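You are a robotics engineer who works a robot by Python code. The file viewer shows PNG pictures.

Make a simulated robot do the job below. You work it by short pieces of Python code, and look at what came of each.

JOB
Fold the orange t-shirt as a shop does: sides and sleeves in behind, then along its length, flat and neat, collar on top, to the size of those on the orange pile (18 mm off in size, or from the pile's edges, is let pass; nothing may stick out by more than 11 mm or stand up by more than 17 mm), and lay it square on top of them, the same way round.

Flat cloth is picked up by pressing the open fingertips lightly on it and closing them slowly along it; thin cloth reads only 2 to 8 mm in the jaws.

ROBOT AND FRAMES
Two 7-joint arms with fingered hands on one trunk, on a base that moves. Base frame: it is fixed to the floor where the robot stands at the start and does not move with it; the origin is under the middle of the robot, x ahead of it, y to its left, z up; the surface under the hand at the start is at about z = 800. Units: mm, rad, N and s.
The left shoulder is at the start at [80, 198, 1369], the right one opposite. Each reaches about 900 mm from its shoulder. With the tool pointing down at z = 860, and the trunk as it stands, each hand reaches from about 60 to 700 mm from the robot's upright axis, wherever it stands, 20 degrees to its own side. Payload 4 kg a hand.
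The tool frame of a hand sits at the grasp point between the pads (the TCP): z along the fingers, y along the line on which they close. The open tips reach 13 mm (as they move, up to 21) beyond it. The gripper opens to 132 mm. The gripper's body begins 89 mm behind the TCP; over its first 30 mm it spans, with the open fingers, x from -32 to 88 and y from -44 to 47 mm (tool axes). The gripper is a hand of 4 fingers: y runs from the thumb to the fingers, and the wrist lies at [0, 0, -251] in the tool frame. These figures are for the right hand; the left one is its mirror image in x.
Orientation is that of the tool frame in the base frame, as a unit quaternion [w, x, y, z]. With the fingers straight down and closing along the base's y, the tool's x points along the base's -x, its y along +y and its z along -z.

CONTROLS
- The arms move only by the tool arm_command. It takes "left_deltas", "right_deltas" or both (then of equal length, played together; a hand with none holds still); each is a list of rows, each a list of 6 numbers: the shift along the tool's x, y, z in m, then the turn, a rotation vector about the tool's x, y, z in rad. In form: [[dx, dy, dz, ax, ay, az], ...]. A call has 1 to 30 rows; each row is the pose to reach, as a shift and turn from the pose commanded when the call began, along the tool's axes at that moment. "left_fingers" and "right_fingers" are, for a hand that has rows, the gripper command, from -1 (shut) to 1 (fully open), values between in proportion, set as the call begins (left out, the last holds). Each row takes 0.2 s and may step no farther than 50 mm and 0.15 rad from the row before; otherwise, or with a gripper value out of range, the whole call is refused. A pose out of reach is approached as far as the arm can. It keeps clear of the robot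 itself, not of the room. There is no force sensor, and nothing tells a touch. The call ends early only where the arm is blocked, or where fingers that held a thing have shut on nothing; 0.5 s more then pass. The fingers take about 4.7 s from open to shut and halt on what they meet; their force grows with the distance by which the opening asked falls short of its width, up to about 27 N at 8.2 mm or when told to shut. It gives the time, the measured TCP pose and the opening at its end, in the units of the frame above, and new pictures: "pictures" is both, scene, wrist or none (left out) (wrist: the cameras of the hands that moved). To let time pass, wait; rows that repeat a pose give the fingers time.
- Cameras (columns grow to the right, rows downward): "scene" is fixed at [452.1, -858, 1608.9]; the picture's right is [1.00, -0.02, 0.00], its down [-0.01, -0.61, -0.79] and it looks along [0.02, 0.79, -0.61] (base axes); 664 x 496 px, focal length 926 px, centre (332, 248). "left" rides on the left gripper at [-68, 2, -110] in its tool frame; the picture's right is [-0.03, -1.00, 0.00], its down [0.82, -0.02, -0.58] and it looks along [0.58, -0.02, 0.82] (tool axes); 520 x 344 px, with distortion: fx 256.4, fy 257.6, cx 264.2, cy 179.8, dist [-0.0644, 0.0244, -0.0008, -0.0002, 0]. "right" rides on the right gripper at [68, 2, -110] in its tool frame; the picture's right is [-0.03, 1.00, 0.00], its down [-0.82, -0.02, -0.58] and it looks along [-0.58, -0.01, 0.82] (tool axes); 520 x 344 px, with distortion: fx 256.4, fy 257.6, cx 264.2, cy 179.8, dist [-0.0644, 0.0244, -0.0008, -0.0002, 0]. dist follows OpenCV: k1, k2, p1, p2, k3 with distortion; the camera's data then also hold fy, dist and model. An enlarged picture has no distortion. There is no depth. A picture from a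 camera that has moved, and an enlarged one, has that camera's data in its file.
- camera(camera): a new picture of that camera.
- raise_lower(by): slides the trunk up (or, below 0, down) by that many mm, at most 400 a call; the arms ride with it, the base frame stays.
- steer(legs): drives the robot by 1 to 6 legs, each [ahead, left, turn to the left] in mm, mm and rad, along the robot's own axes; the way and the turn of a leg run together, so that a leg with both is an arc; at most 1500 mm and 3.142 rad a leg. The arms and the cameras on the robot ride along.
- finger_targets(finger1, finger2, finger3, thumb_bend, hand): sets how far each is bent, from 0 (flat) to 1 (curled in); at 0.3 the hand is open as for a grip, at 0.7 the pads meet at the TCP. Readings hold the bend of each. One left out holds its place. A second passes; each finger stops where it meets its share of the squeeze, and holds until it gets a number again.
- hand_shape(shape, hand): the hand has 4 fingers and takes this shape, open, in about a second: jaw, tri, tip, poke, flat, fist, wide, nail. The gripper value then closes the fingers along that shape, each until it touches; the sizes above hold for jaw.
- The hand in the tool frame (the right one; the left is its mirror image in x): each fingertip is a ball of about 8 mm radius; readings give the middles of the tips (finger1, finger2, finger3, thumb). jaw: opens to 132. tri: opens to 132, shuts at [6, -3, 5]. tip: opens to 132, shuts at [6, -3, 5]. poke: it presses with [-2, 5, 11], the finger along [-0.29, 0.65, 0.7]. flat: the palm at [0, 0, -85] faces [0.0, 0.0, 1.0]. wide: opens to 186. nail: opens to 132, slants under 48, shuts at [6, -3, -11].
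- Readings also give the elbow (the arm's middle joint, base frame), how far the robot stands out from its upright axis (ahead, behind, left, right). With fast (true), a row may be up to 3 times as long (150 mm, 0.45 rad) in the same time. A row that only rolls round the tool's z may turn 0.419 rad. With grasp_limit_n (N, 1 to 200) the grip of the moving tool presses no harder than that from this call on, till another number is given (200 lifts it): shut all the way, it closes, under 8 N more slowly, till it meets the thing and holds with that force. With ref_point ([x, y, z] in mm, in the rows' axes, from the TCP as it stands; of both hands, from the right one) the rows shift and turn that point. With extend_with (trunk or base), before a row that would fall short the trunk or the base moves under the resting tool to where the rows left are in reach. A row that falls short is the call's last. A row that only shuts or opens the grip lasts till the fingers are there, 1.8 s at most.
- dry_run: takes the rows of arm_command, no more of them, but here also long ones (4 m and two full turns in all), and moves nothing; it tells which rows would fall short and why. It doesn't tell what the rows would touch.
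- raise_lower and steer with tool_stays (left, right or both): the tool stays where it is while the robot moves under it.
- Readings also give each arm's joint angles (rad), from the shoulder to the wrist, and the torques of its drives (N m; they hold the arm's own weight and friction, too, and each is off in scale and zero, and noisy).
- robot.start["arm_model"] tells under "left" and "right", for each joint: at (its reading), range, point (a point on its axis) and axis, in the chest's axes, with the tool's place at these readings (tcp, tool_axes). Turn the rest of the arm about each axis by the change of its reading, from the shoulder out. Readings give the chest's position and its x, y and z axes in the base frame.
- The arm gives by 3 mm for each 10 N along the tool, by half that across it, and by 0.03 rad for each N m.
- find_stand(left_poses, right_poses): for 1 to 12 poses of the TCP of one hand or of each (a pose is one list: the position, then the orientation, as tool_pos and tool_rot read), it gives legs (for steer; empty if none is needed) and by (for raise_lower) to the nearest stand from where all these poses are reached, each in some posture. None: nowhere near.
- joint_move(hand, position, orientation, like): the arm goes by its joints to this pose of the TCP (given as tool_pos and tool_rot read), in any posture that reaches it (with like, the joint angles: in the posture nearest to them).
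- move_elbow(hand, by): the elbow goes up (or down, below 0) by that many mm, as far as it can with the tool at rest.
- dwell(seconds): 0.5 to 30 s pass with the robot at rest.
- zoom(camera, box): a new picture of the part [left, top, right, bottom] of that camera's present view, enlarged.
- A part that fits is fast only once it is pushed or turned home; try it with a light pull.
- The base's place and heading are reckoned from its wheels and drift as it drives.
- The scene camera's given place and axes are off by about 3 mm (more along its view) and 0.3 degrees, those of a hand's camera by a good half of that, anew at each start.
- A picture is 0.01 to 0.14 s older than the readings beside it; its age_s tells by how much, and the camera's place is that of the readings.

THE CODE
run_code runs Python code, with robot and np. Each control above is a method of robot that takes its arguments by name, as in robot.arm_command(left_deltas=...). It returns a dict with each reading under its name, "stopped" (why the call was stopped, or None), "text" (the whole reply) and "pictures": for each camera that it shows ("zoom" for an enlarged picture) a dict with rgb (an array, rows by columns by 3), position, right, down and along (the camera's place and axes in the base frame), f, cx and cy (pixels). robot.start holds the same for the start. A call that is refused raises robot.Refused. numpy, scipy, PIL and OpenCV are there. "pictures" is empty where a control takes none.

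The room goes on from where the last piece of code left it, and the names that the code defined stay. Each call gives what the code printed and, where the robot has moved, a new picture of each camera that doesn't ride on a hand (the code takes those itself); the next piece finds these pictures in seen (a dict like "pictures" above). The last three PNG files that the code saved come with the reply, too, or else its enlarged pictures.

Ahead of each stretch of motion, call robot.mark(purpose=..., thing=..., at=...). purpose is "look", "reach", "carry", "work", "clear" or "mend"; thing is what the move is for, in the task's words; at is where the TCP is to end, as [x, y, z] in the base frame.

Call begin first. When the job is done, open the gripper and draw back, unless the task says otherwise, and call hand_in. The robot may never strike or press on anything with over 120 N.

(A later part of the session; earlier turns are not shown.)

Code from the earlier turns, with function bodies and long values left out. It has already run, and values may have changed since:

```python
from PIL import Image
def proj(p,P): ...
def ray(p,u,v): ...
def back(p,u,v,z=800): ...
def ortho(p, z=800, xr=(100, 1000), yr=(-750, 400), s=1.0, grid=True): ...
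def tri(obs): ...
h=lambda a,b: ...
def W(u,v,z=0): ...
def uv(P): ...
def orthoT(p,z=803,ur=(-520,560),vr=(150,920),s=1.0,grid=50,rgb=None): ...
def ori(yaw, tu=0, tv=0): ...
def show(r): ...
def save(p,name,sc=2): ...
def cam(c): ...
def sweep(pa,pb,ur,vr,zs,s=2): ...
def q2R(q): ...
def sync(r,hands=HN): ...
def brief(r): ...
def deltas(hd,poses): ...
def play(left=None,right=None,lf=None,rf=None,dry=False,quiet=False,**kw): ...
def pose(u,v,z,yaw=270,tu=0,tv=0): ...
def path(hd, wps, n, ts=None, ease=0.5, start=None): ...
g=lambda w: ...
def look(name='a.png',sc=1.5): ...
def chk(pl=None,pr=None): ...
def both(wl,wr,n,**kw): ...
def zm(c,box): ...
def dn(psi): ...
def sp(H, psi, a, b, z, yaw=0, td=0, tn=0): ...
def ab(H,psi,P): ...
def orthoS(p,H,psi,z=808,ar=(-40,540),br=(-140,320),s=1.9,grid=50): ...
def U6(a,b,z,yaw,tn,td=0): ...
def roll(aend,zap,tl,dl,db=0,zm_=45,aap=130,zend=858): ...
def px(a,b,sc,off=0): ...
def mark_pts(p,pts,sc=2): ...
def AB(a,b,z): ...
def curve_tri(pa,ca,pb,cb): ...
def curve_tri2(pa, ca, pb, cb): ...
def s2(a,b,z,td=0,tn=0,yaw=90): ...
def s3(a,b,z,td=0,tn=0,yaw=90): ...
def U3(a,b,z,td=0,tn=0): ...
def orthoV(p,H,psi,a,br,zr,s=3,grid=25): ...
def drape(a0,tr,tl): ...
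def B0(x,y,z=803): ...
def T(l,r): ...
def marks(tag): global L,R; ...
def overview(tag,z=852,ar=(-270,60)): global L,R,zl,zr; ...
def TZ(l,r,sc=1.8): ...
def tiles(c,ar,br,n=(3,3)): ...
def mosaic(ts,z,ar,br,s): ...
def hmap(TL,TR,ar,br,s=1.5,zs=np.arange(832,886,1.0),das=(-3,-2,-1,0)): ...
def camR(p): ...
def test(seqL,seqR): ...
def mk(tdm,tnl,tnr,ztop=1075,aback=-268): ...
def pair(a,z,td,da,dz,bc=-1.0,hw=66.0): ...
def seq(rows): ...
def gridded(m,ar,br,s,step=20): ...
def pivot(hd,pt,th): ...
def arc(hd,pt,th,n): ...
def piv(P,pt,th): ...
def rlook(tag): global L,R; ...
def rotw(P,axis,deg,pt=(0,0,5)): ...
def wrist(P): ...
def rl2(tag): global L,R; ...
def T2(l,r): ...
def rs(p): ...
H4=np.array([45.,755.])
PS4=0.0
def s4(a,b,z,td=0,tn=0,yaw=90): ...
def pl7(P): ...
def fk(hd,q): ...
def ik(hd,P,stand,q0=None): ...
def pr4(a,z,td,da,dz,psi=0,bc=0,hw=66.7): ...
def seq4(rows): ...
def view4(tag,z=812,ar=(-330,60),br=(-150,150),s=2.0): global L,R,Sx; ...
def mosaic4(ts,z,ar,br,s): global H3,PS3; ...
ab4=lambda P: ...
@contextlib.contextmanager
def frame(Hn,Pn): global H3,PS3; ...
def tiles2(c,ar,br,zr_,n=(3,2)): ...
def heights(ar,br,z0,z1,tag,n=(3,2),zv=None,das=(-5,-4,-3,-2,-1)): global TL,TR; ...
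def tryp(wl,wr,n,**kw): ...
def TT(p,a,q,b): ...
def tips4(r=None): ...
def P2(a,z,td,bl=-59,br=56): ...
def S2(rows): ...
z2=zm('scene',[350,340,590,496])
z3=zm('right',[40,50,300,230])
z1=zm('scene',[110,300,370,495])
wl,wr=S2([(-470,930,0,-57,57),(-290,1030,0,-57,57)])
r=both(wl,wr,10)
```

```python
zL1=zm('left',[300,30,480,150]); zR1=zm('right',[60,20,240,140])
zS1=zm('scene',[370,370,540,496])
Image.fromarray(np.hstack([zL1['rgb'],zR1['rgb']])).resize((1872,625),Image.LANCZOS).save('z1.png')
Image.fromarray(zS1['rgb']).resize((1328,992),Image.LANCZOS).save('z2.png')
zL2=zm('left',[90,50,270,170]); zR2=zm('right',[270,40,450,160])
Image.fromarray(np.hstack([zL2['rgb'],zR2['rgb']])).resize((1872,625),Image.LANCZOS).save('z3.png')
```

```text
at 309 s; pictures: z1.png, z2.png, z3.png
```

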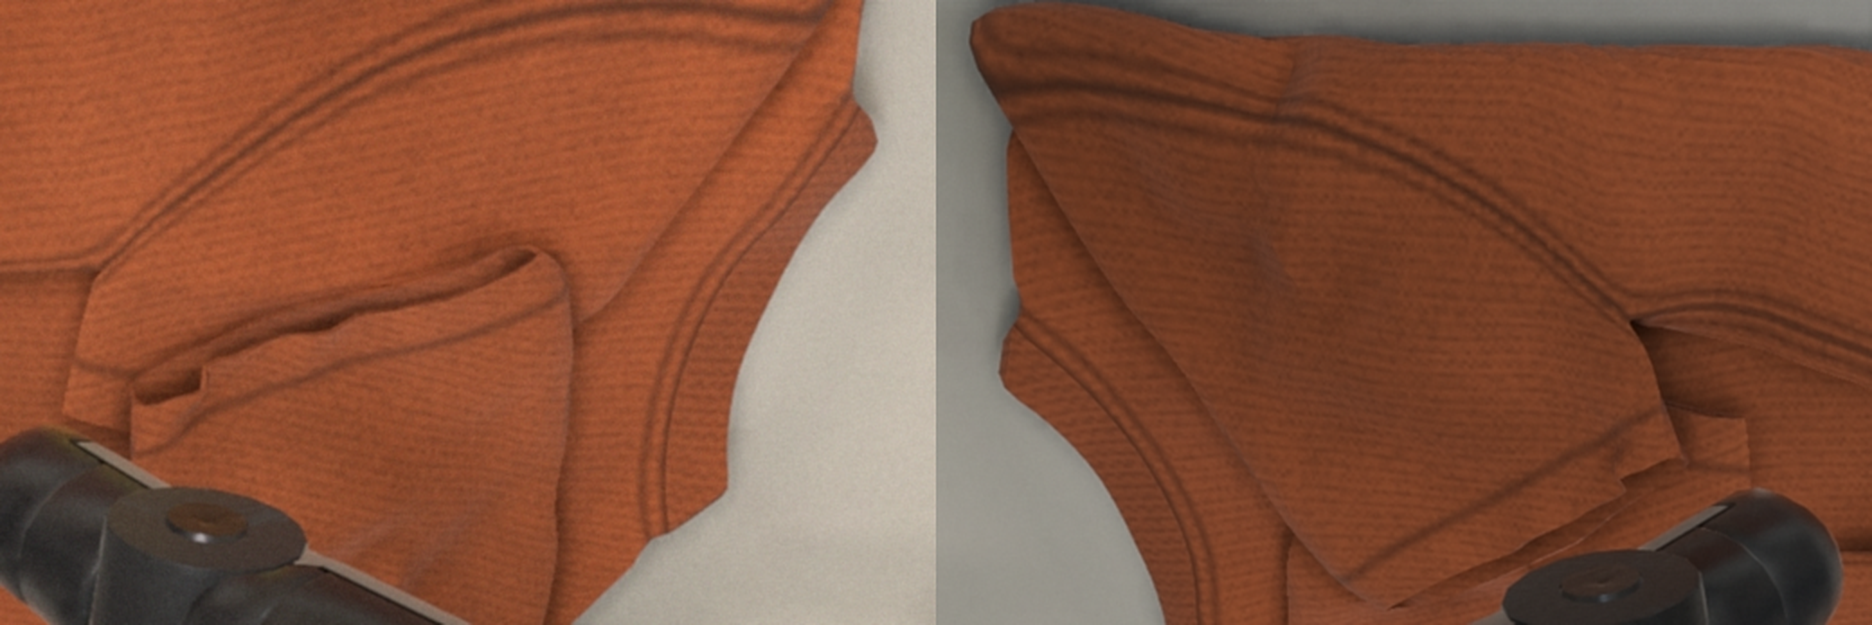

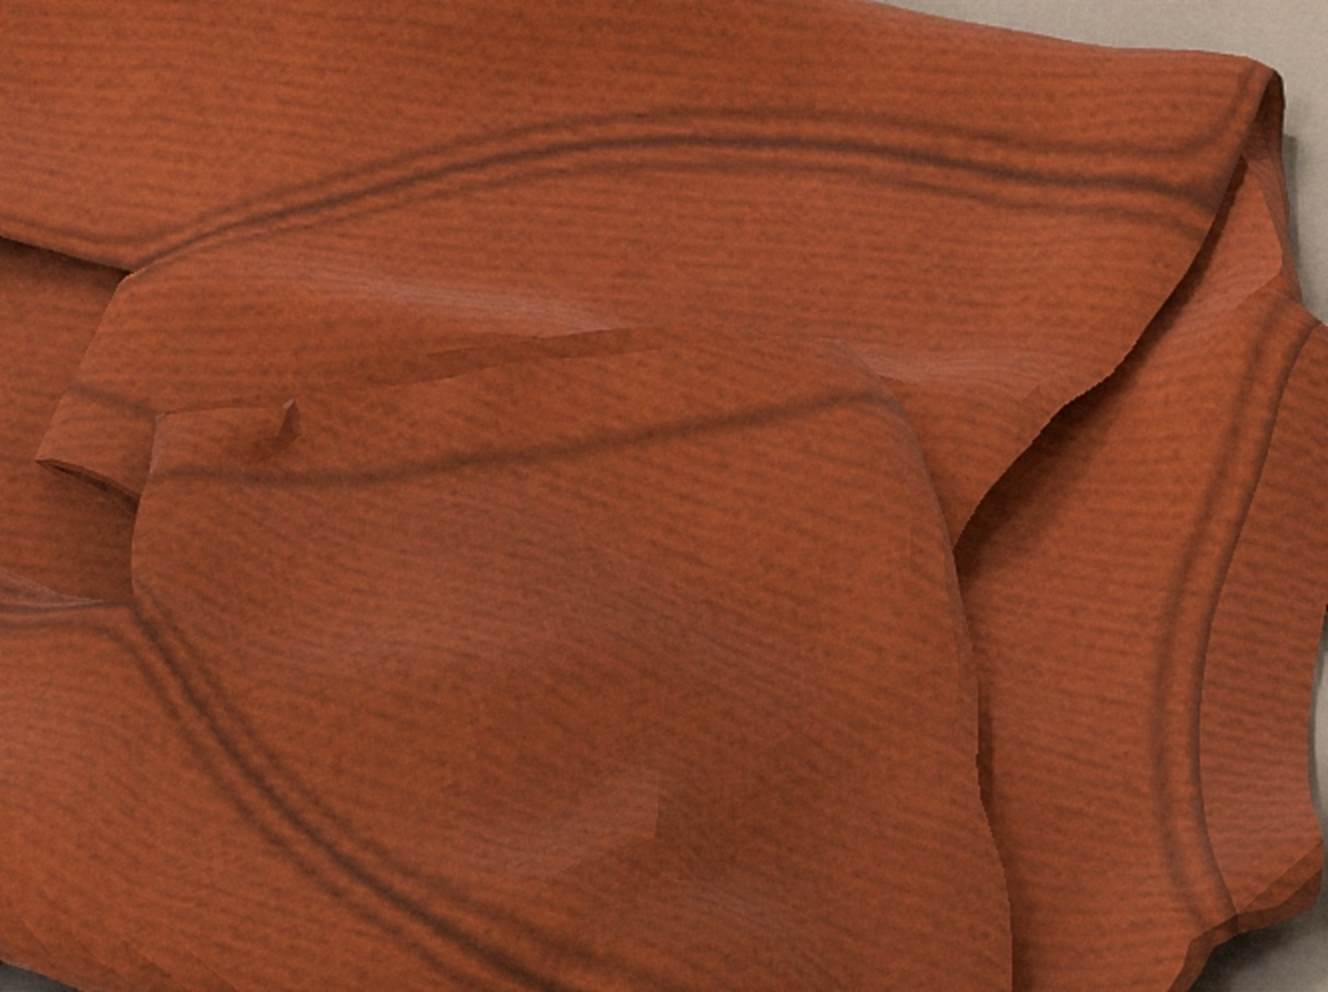

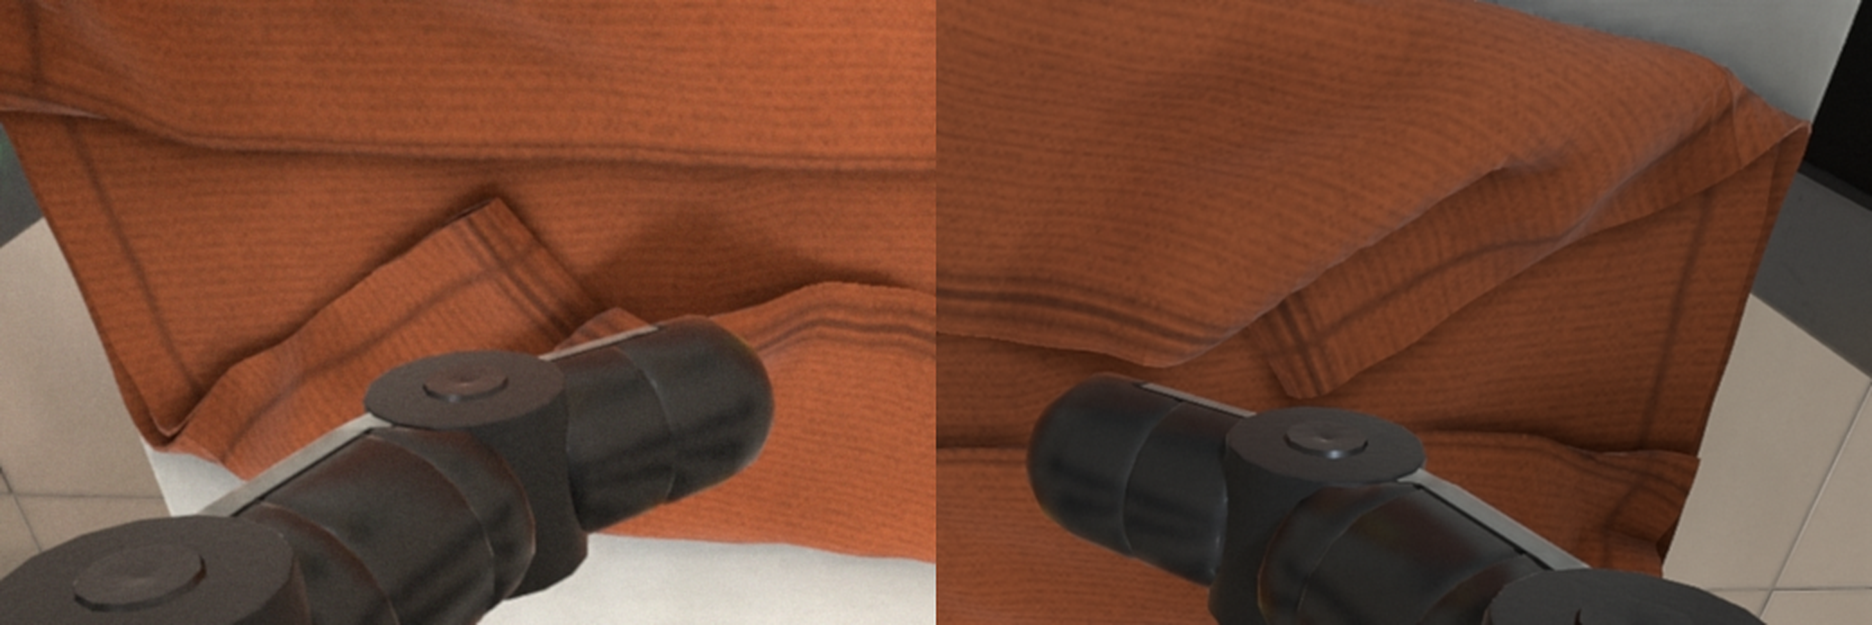

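```python
def T4(obs):
    X,res=tri(obs); return ab4(X),res
sc=1872/1040
pL=lambda x,y:px(x,y,sc); pR=lambda x,y:px(x,y,sc,520)
print('flap corner',T4([(zL2,pL(495,198)),(zR2,pR(1298,398))]))
print('band cross',T4([(zL2,pL(498,258)),(zR2,pR(1308,348))]))
print('hem fold pt',T4([(zL2,pL(165,445)),(zR2,pR(1808,122))]))
print('sleeve top corner',T4([(zL1,pL(535,248)),(zR1,pR(1388,607))]))
print('sleeve stitch top',T4([(zL1,pL(568,298)),(zR1,pR(1348,580))]))
print('sleeve low corner',T4([(zL1,pL(133,385)),(zR1,pR(1686,464))]))
print('left sleeve low corner',T4([(zL1,pL(66,414)),(zR1,pR(1746,420))]))
print('neck R',T4([(zL1,pL(726,492)),(zR1,pR(1002,375))]))
with frame(H4,PS4):
    Hf,Cf=heights((-240,-50),(-60,50),800,836,'h',n=(2,1),das=(-6,-5,-4,-3,-2))
Image.fromarray(np.hstack([np.array(Image.open('hm.png')),np.array(Image.open('hh.png'))[:np.array(Image.open('hm.png')).shape[0]]])).resize((1700,978),Image.LANCZOS).save('h1.png')
```

```text
flap corner (array([-395.1,  -17. ,  807. ]), array([0.2, 0.2]))
band cross (array([-395.7,   -2.3,  808.6]), array([0.6, 0.6]))
hem fold pt (array([-499.8,   52.6,  813.5]), array([1.6, 1.6]))
sleeve top corner (array([-116.4,  -39.2,  814.1]), array([1.5, 1.5]))
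sleeve stitch top (array([-107.9,  -29. ,  817.9]), array([0.4, 0.4]))
sleeve low corner (array([-2.075e+02, -8.000e-01,  8.099e+02]), array([1.2, 1.2]))
left sleeve low corner (array([-223.9,    9.3,  806. ]), array([0.5, 0.5]))
neck R (array([-34.9,  27. , 808.6]), array([0.9, 0.9]))
da scores [0.317, 0.327, 0.394, 0.415, 0.378]
at 309 s; pictures: hm.png, hh.png, h1.png
```

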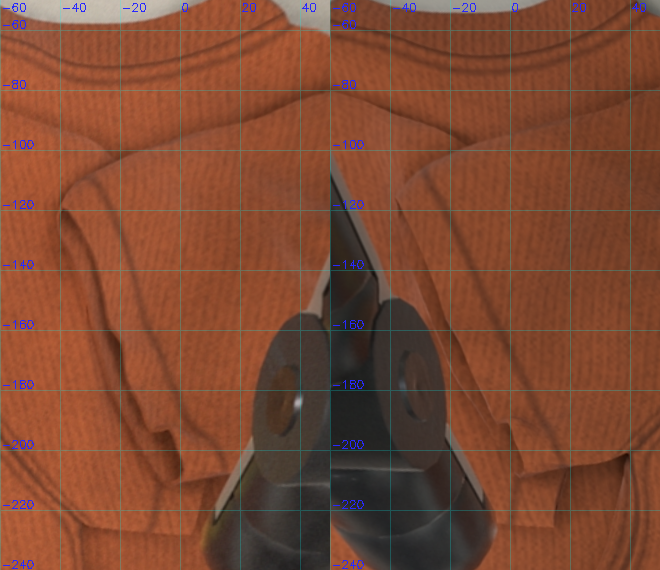

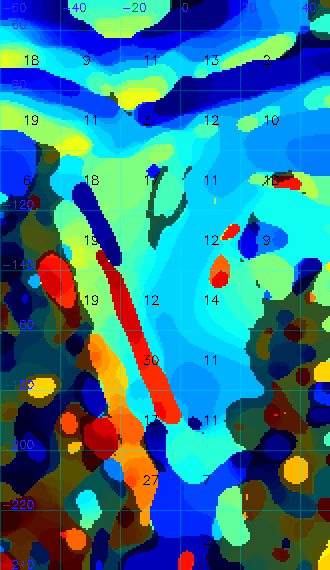

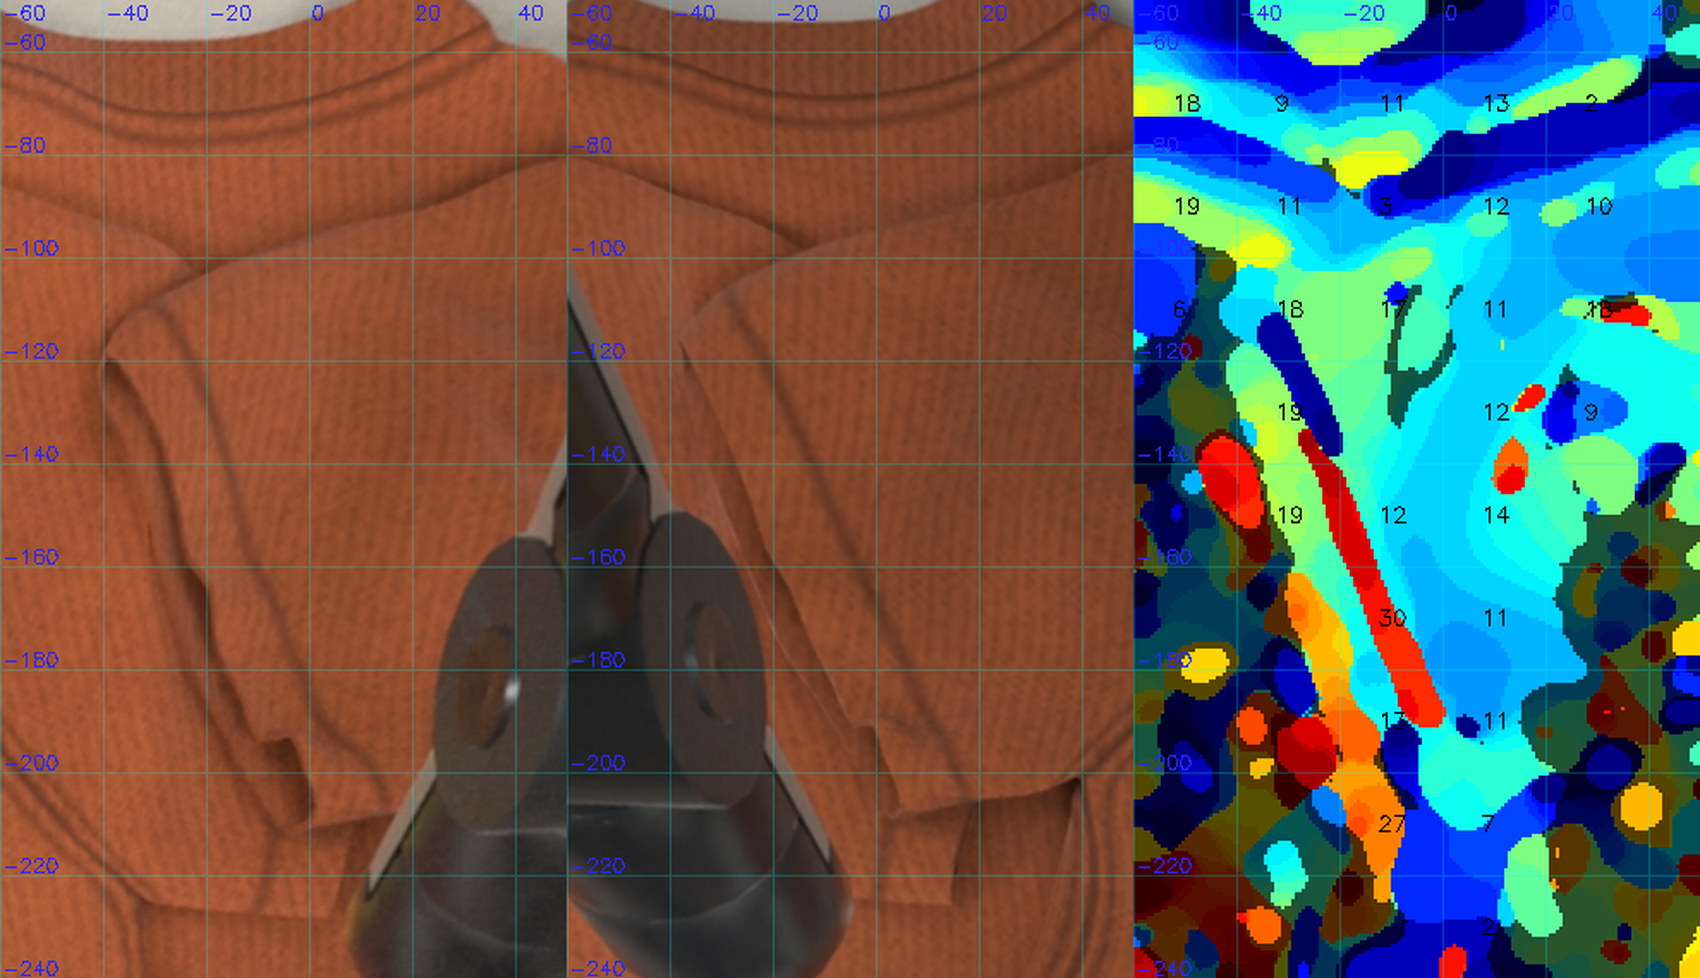

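```python
P=s4(-414,9,840,0,0,yaw=34); print('x axis',ab4(P[0]+100*P[1][:,0])-ab4(P[0]))
wl=[s4(-160,-40,940,-6,-2),s4(-68,-18,834,-9,0)]
wr=[s4(-380,30,930,0,1,yaw=55),s4(-415,8,836,0,0,yaw=34)]
print(tryp(wl,wr,12))
robot.mark(purpose='mend',thing='orange t-shirt right side flap',at=[float(x) for x in wr[-1][0]])
r=both(wl,wr,12,lf=-1,rf=-1)
tips4(); L,R=look('a.png')
```

```text
x axis [-82.9  55.9   0. ]
(True, '')
t 312.5 stopped None chest [74.7, 18.2, 1384.0]
left uvz [ 63.4 686.3 834.9] err [ 0.4 -0.7  0.9] rot [ 0.006 -0.    -0.003] w 0.0 tips [[-17.6, 7.8, 4.9], [18.5, 4.5, 4.7], [18.5, -8.7, 4.9], [-18.5, -4.7, 5.2]] 
   q [-0.33, 0.52, 0.349, 0.581, 2.632, 1.553, -0.113] tq [0.32, 16.54, 12.93, 6.66, -0.11, -0.06, -0.05]
right uvz [ 35.3 338.1 837.4] err [-1.7 -1.9  1.4] rot [0.004 0.007 0.004] w 0.0 tips [[18.4, 6.9, 5.0], [-18.0, 6.4, 3.4], [-18.2, -6.9, 4.0], [18.5, -6.6, 5.1]] 
   q [-0.77, -0.517, 0.593, 1.663, 2.398, 2.157, 0.984] tq [-0.23, 3.12, 9.05, 7.31, -0.09, -0.06, 0.01]
left [[-75.6, -36.0, 828.9], [-72.5, 0.1, 829.6], [-59.4, 0.2, 831.4], [-63.2, -36.8, 830.5]]
right [[-436.0, 14.3, 832.4], [-405.6, -5.7, 834.1], [-398.0, 5.2, 833.4], [-428.5, 25.6, 832.2]]
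at 313 s; pictures: scene, a.png
```

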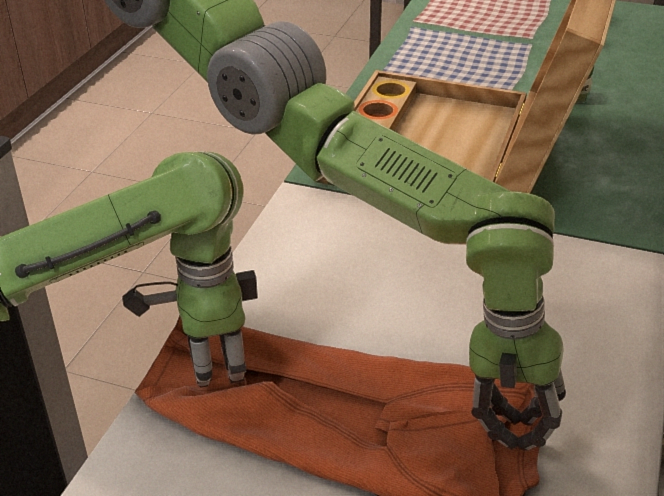

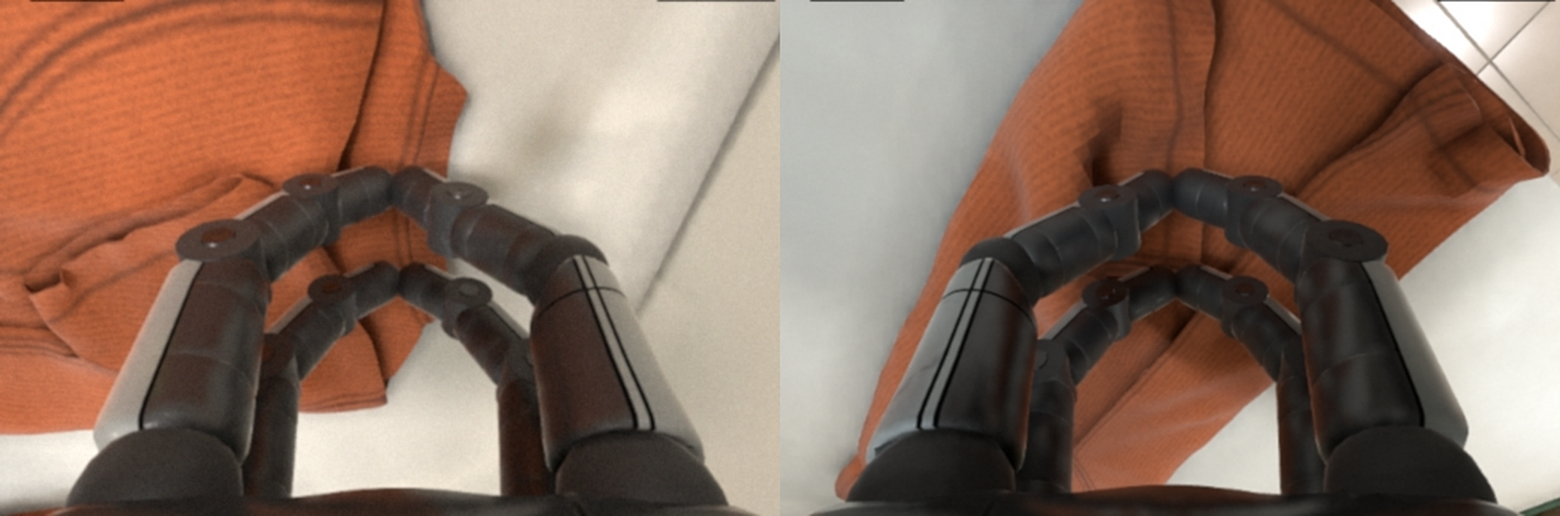

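```python
wl=[s4(-68,-18,811.8,-9,0)]; wr=[s4(-414,8,815.0,2,-1.3,yaw=34)]
robot.mark(purpose='mend',thing='orange t-shirt right side flap',at=[float(x) for x in wr[-1][0]])
r=both(wl,wr,4)
tips4(); L,R=look('a.png')
```

```text
t 313.8 stopped None chest [73.7, 18.4, 1384.1]
left uvz [ 63.2 686.3 814.2] err [ 0.2 -0.7  2.4] rot [ 0.004  0.003 -0.004] w 0.0 tips [[-18.0, 6.4, 4.3], [18.1, 4.0, 4.3], [17.5, -6.6, 4.7], [-19.7, -4.6, 3.5]] 
   q [-0.33, 0.586, 0.257, 0.529, 2.669, 1.454, -0.07] tq [0.76, 16.59, 11.32, 5.45, -0.09, -0.24, 0.01]
right uvz [ 35.3 339.  817.7] err [-1.7 -2.   2.7] rot [-0.004  0.009  0.006] w 0.0 tips [[18.4, 5.8, 4.7], [-17.5, 4.3, 4.7], [-17.9, -6.1, 3.9], [17.3, -4.1, 5.2]] 
   q [-0.764, -0.466, 0.555, 1.595, 2.419, 2.128, 0.997] tq [0.18, 3.09, 7.85, 6.14, 0.11, 0.14, -0.06]
left [[-74.3, -36.3, 809.0], [-72.1, -0.2, 809.3], [-61.6, -0.7, 810.5], [-63.6, -37.9, 811.5]]
right [[-434.6, 15.4, 813.7], [-404.2, -3.6, 812.4], [-397.9, 4.7, 813.2], [-428.1, 23.0, 813.1]]
at 314 s; pictures: scene, a.png
```

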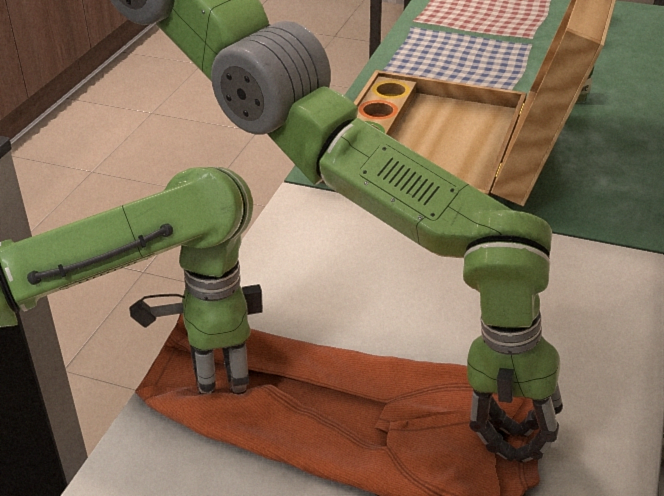

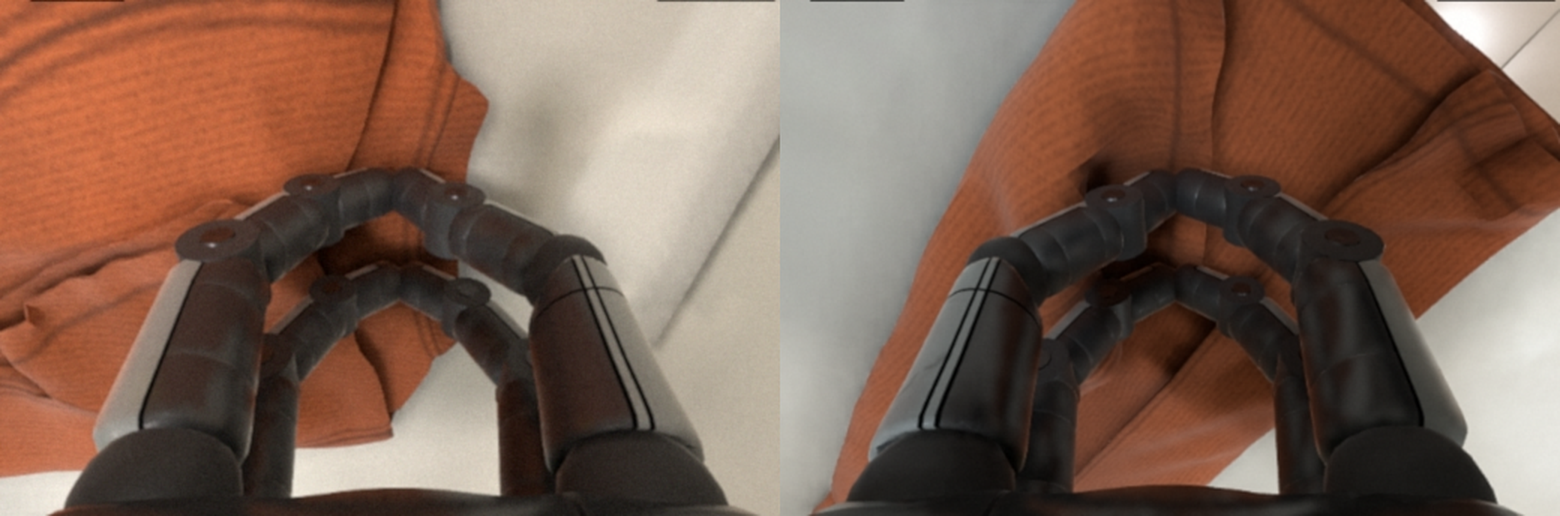

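```python
wl=[s4(-66,-18,810.5,-9,0),s4(-46,-18,810.5,-10,0)]; wr=[s4(-416,8.5,815.6,2,-1.2,yaw=37),s4(-437,14,815.6,1.2,-1.8,yaw=64)]
robot.mark(purpose='mend',thing='orange t-shirt right side flap',at=[float(x) for x in wr[-1][0]])
r=both(wl,wr,7,ts=np.array([1.,7]),ease=0.2)
tips4(); L,R=look('a.png')
z1=zm('scene',[110,300,370,495]); Image.fromarray(z1['rgb']).resize((1100,822),Image.LANCZOS).save('z1.png')
```

```text
t 315.6 stopped None chest [73.1, 18.5, 1384.0]
left uvz [ 62.4 708.  814.4] err [-0.6 -1.   3.9] rot [ 0.004  0.003 -0.002] w 0.0 tips [[-18.0, 6.4, 4.3], [18.1, 4.0, 4.3], [17.5, -6.6, 4.7], [-18.4, -2.2, 4.8]] 
   q [-0.323, 0.766, 0.105, 0.415, 2.704, 1.328, -0.023] tq [1.02, 15.63, 10.66, 4.94, -0.18, -0.54, -0.06]
right uvz [ 29.1 315.7 818.3] err [-1.9 -2.3  2.7] rot [-0.001  0.006  0.005] w 0.0 tips [[18.4, 5.8, 4.7], [-17.5, 4.3, 4.7], [-17.9, -6.1, 3.9], [17.3, -4.1, 5.2]] 
   q [-0.824, -0.555, 0.6, 1.625, 2.417, 2.105, 0.545] tq [-0.45, 1.66, 7.73, 6.42, 0.22, 0.19, -0.08]
left [[-52.6, -35.4, 809.1], [-50.3, 0.7, 809.4], [-39.8, 0.1, 810.8], [-44.0, -35.8, 810.1]]
right [[-452.6, 30.1, 814.2], [-435.7, -1.6, 813.1], [-426.1, 2.5, 813.8], [-443.2, 33.4, 813.6]]
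at 316 s; pictures: scene, a.png, z1.png
```

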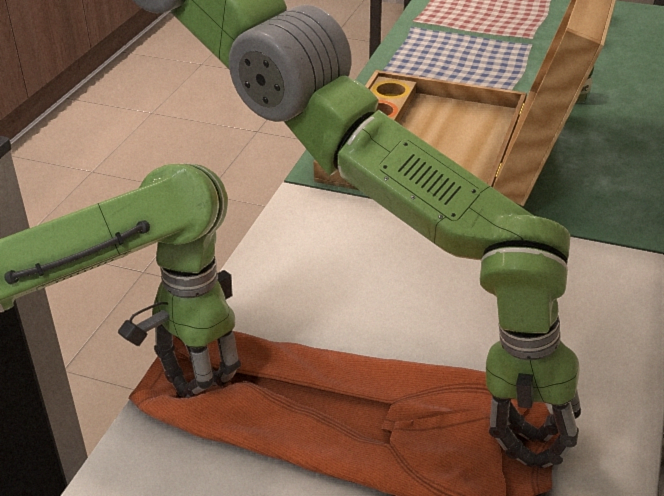

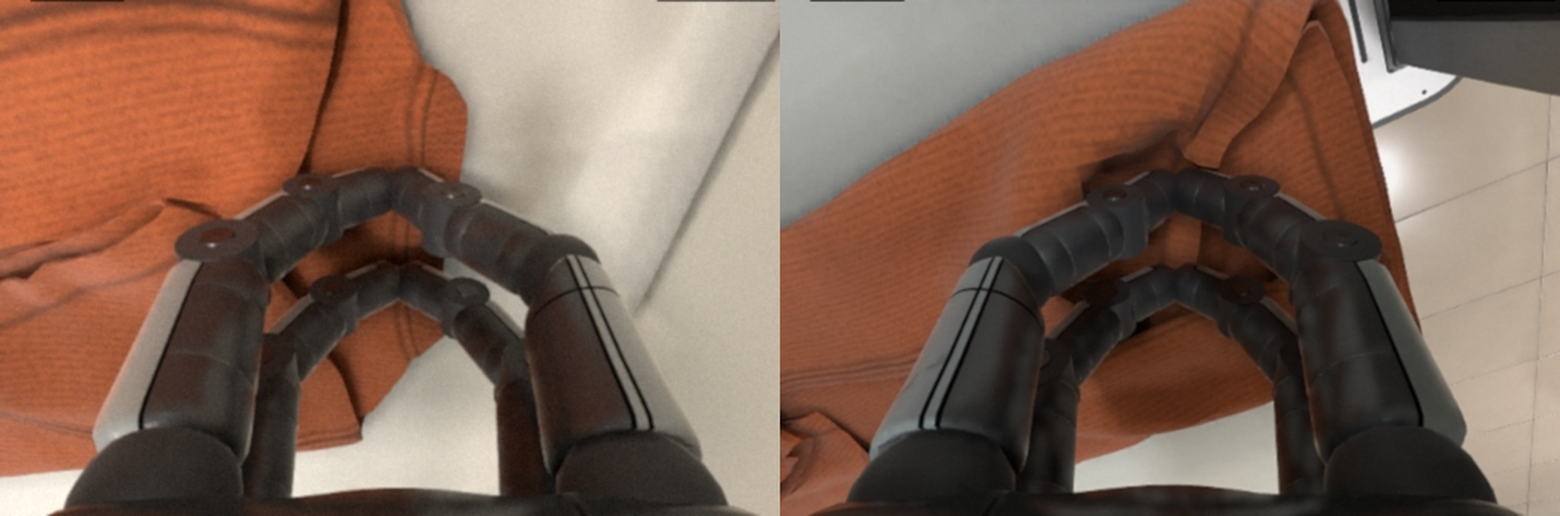

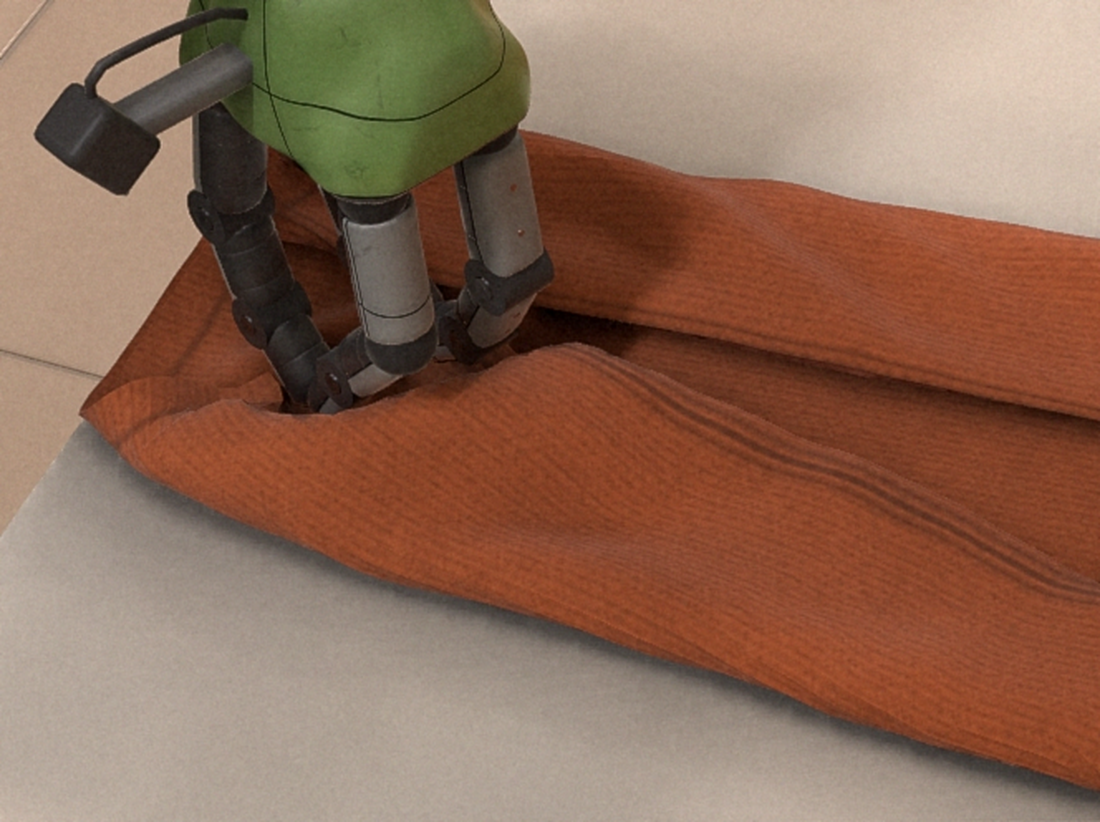

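```python
view4('a',z=806,ar=(-560,0),s=1.8)
z1=zm('scene',[360,340,600,496]); Image.fromarray(z1['rgb']).resize((1100,822),Image.LANCZOS).save('z1.png')
```

```text
at 316 s; pictures: a.png, ao.png, z1.png
```

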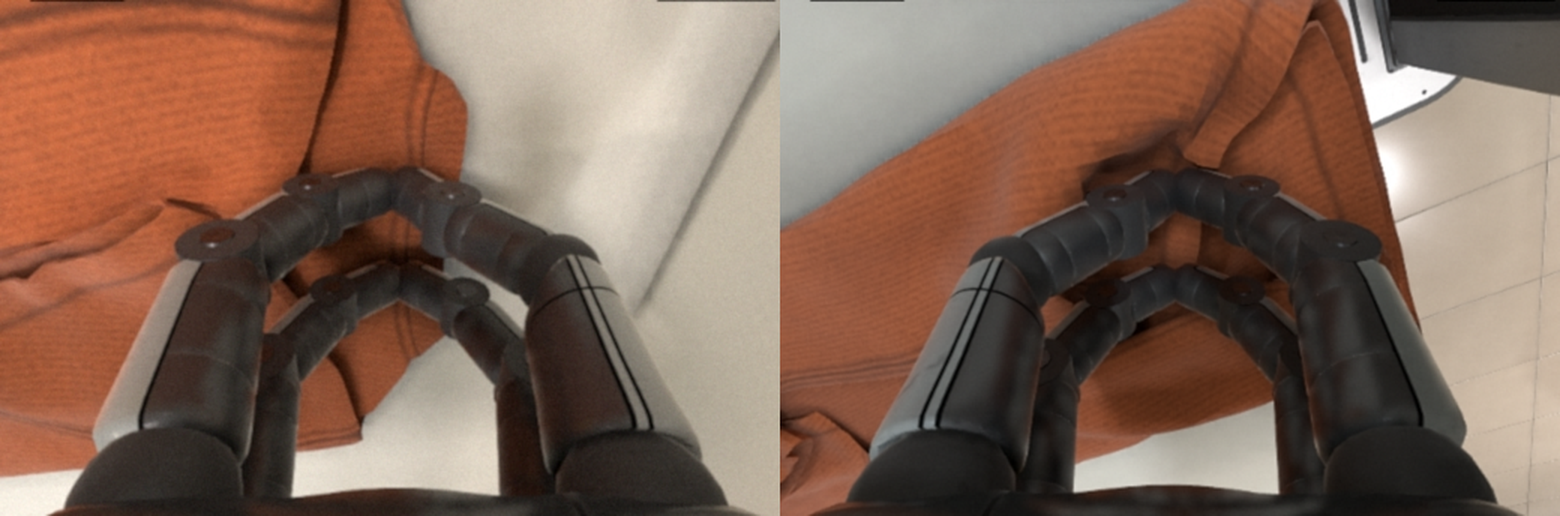

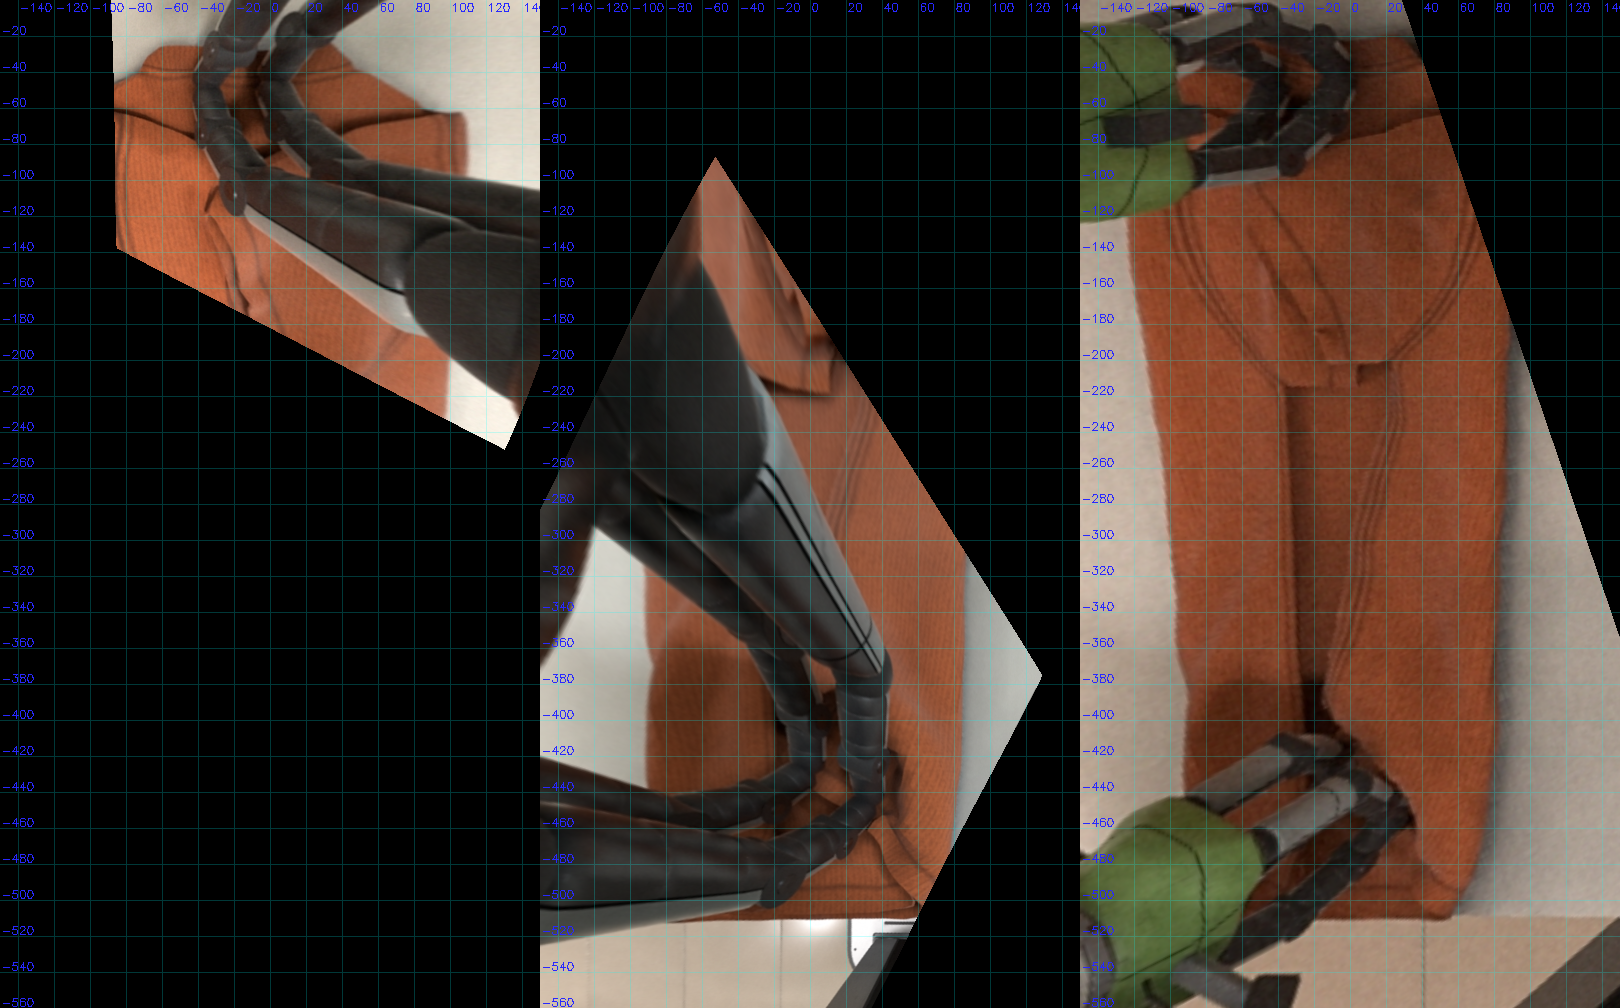

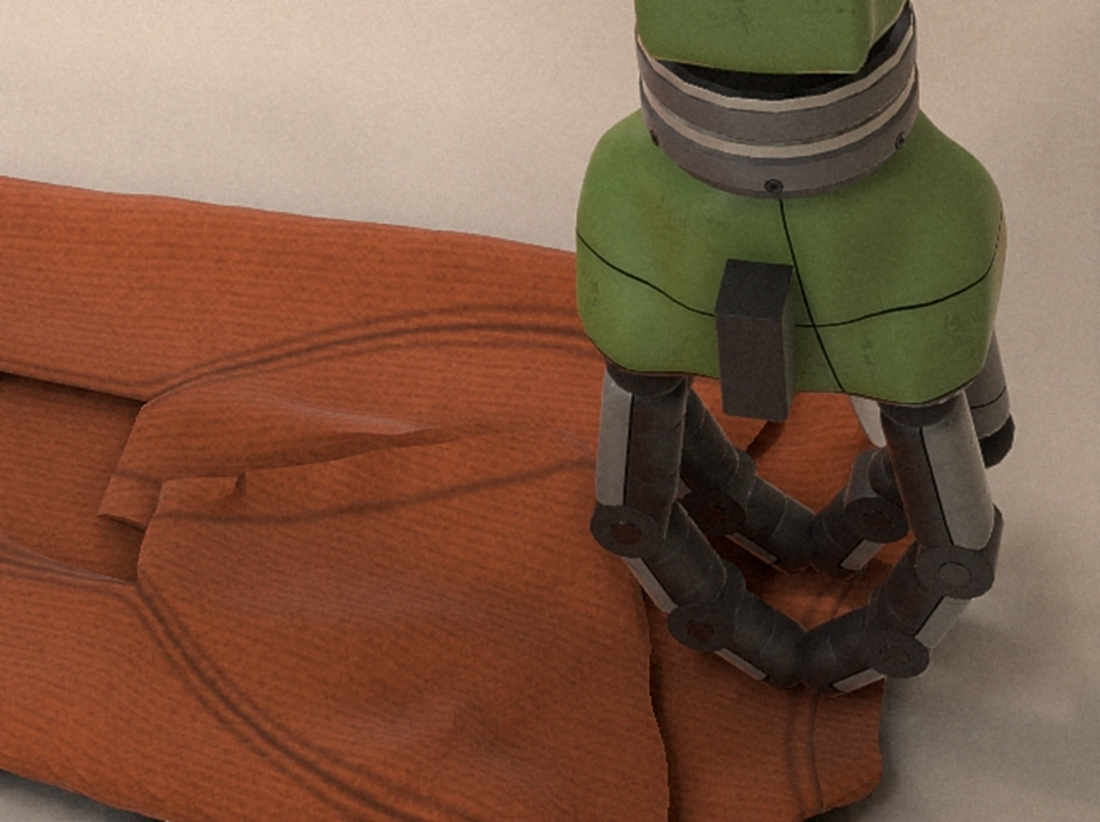

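```python
wl=[s4(-24,-18,810.8,-14,0)]; wr=[s4(-458,25,816.0,0.8,-2,yaw=80),s4(-475,41,816.0,0.3,-2,yaw=93)]
robot.mark(purpose='mend',thing='orange t-shirt right side flap',at=[float(x) for x in wr[-1][0]])
r=both(wl,wr,9,ease=0.2)
tips4(); view4('a',z=806,ar=(-560,0),s=1.8)
z1=zm('scene',[110,300,370,495]); Image.fromarray(z1['rgb']).resize((1100,822),Image.LANCZOS).save('z1.png')
```

```text
t 317.9 stopped None chest [73.0, 18.3, 1385.1]
left uvz [ 62.2 730.3 814.7] err [-0.8 -0.7  3.9] rot [ 0.003 -0.001  0.006] w 0.0 tips [[-18.0, 6.4, 4.3], [18.1, 4.0, 4.3], [17.5, -6.6, 4.7], [-18.4, -2.2, 4.8]] 
   q [-0.318, 0.878, -0.002, 0.344, 2.733, 1.162, 0.054] tq [1.04, 16.58, 10.77, 5.26, -0.23, -0.4, -0.1]
right uvz [  1.6 278.2 818.5] err [-2.4 -1.8  2.5] rot [-0.004  0.007  0.003] w 0.0 tips [[18.4, 5.8, 4.7], [-17.5, 4.3, 4.7], [-17.9, -6.1, 3.9], [17.3, -4.1, 5.2]] 
   q [-0.88, -0.721, 0.62, 1.73, 2.447, 2.028, 0.14] tq [-0.77, -0.75, 6.85, 6.67, -0.05, 0.25, 0.03]
left [[-30.0, -35.2, 809.0], [-27.5, 0.9, 809.6], [-17.1, 0.2, 811.7], [-21.6, -35.6, 810.5]]
right [[-481.5, 62.3, 814.3], [-482.0, 26.3, 813.3], [-471.7, 25.3, 814.1], [-471.7, 60.6, 813.8]]
at 318 s; pictures: scene, a.png, ao.png, z1.png
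```

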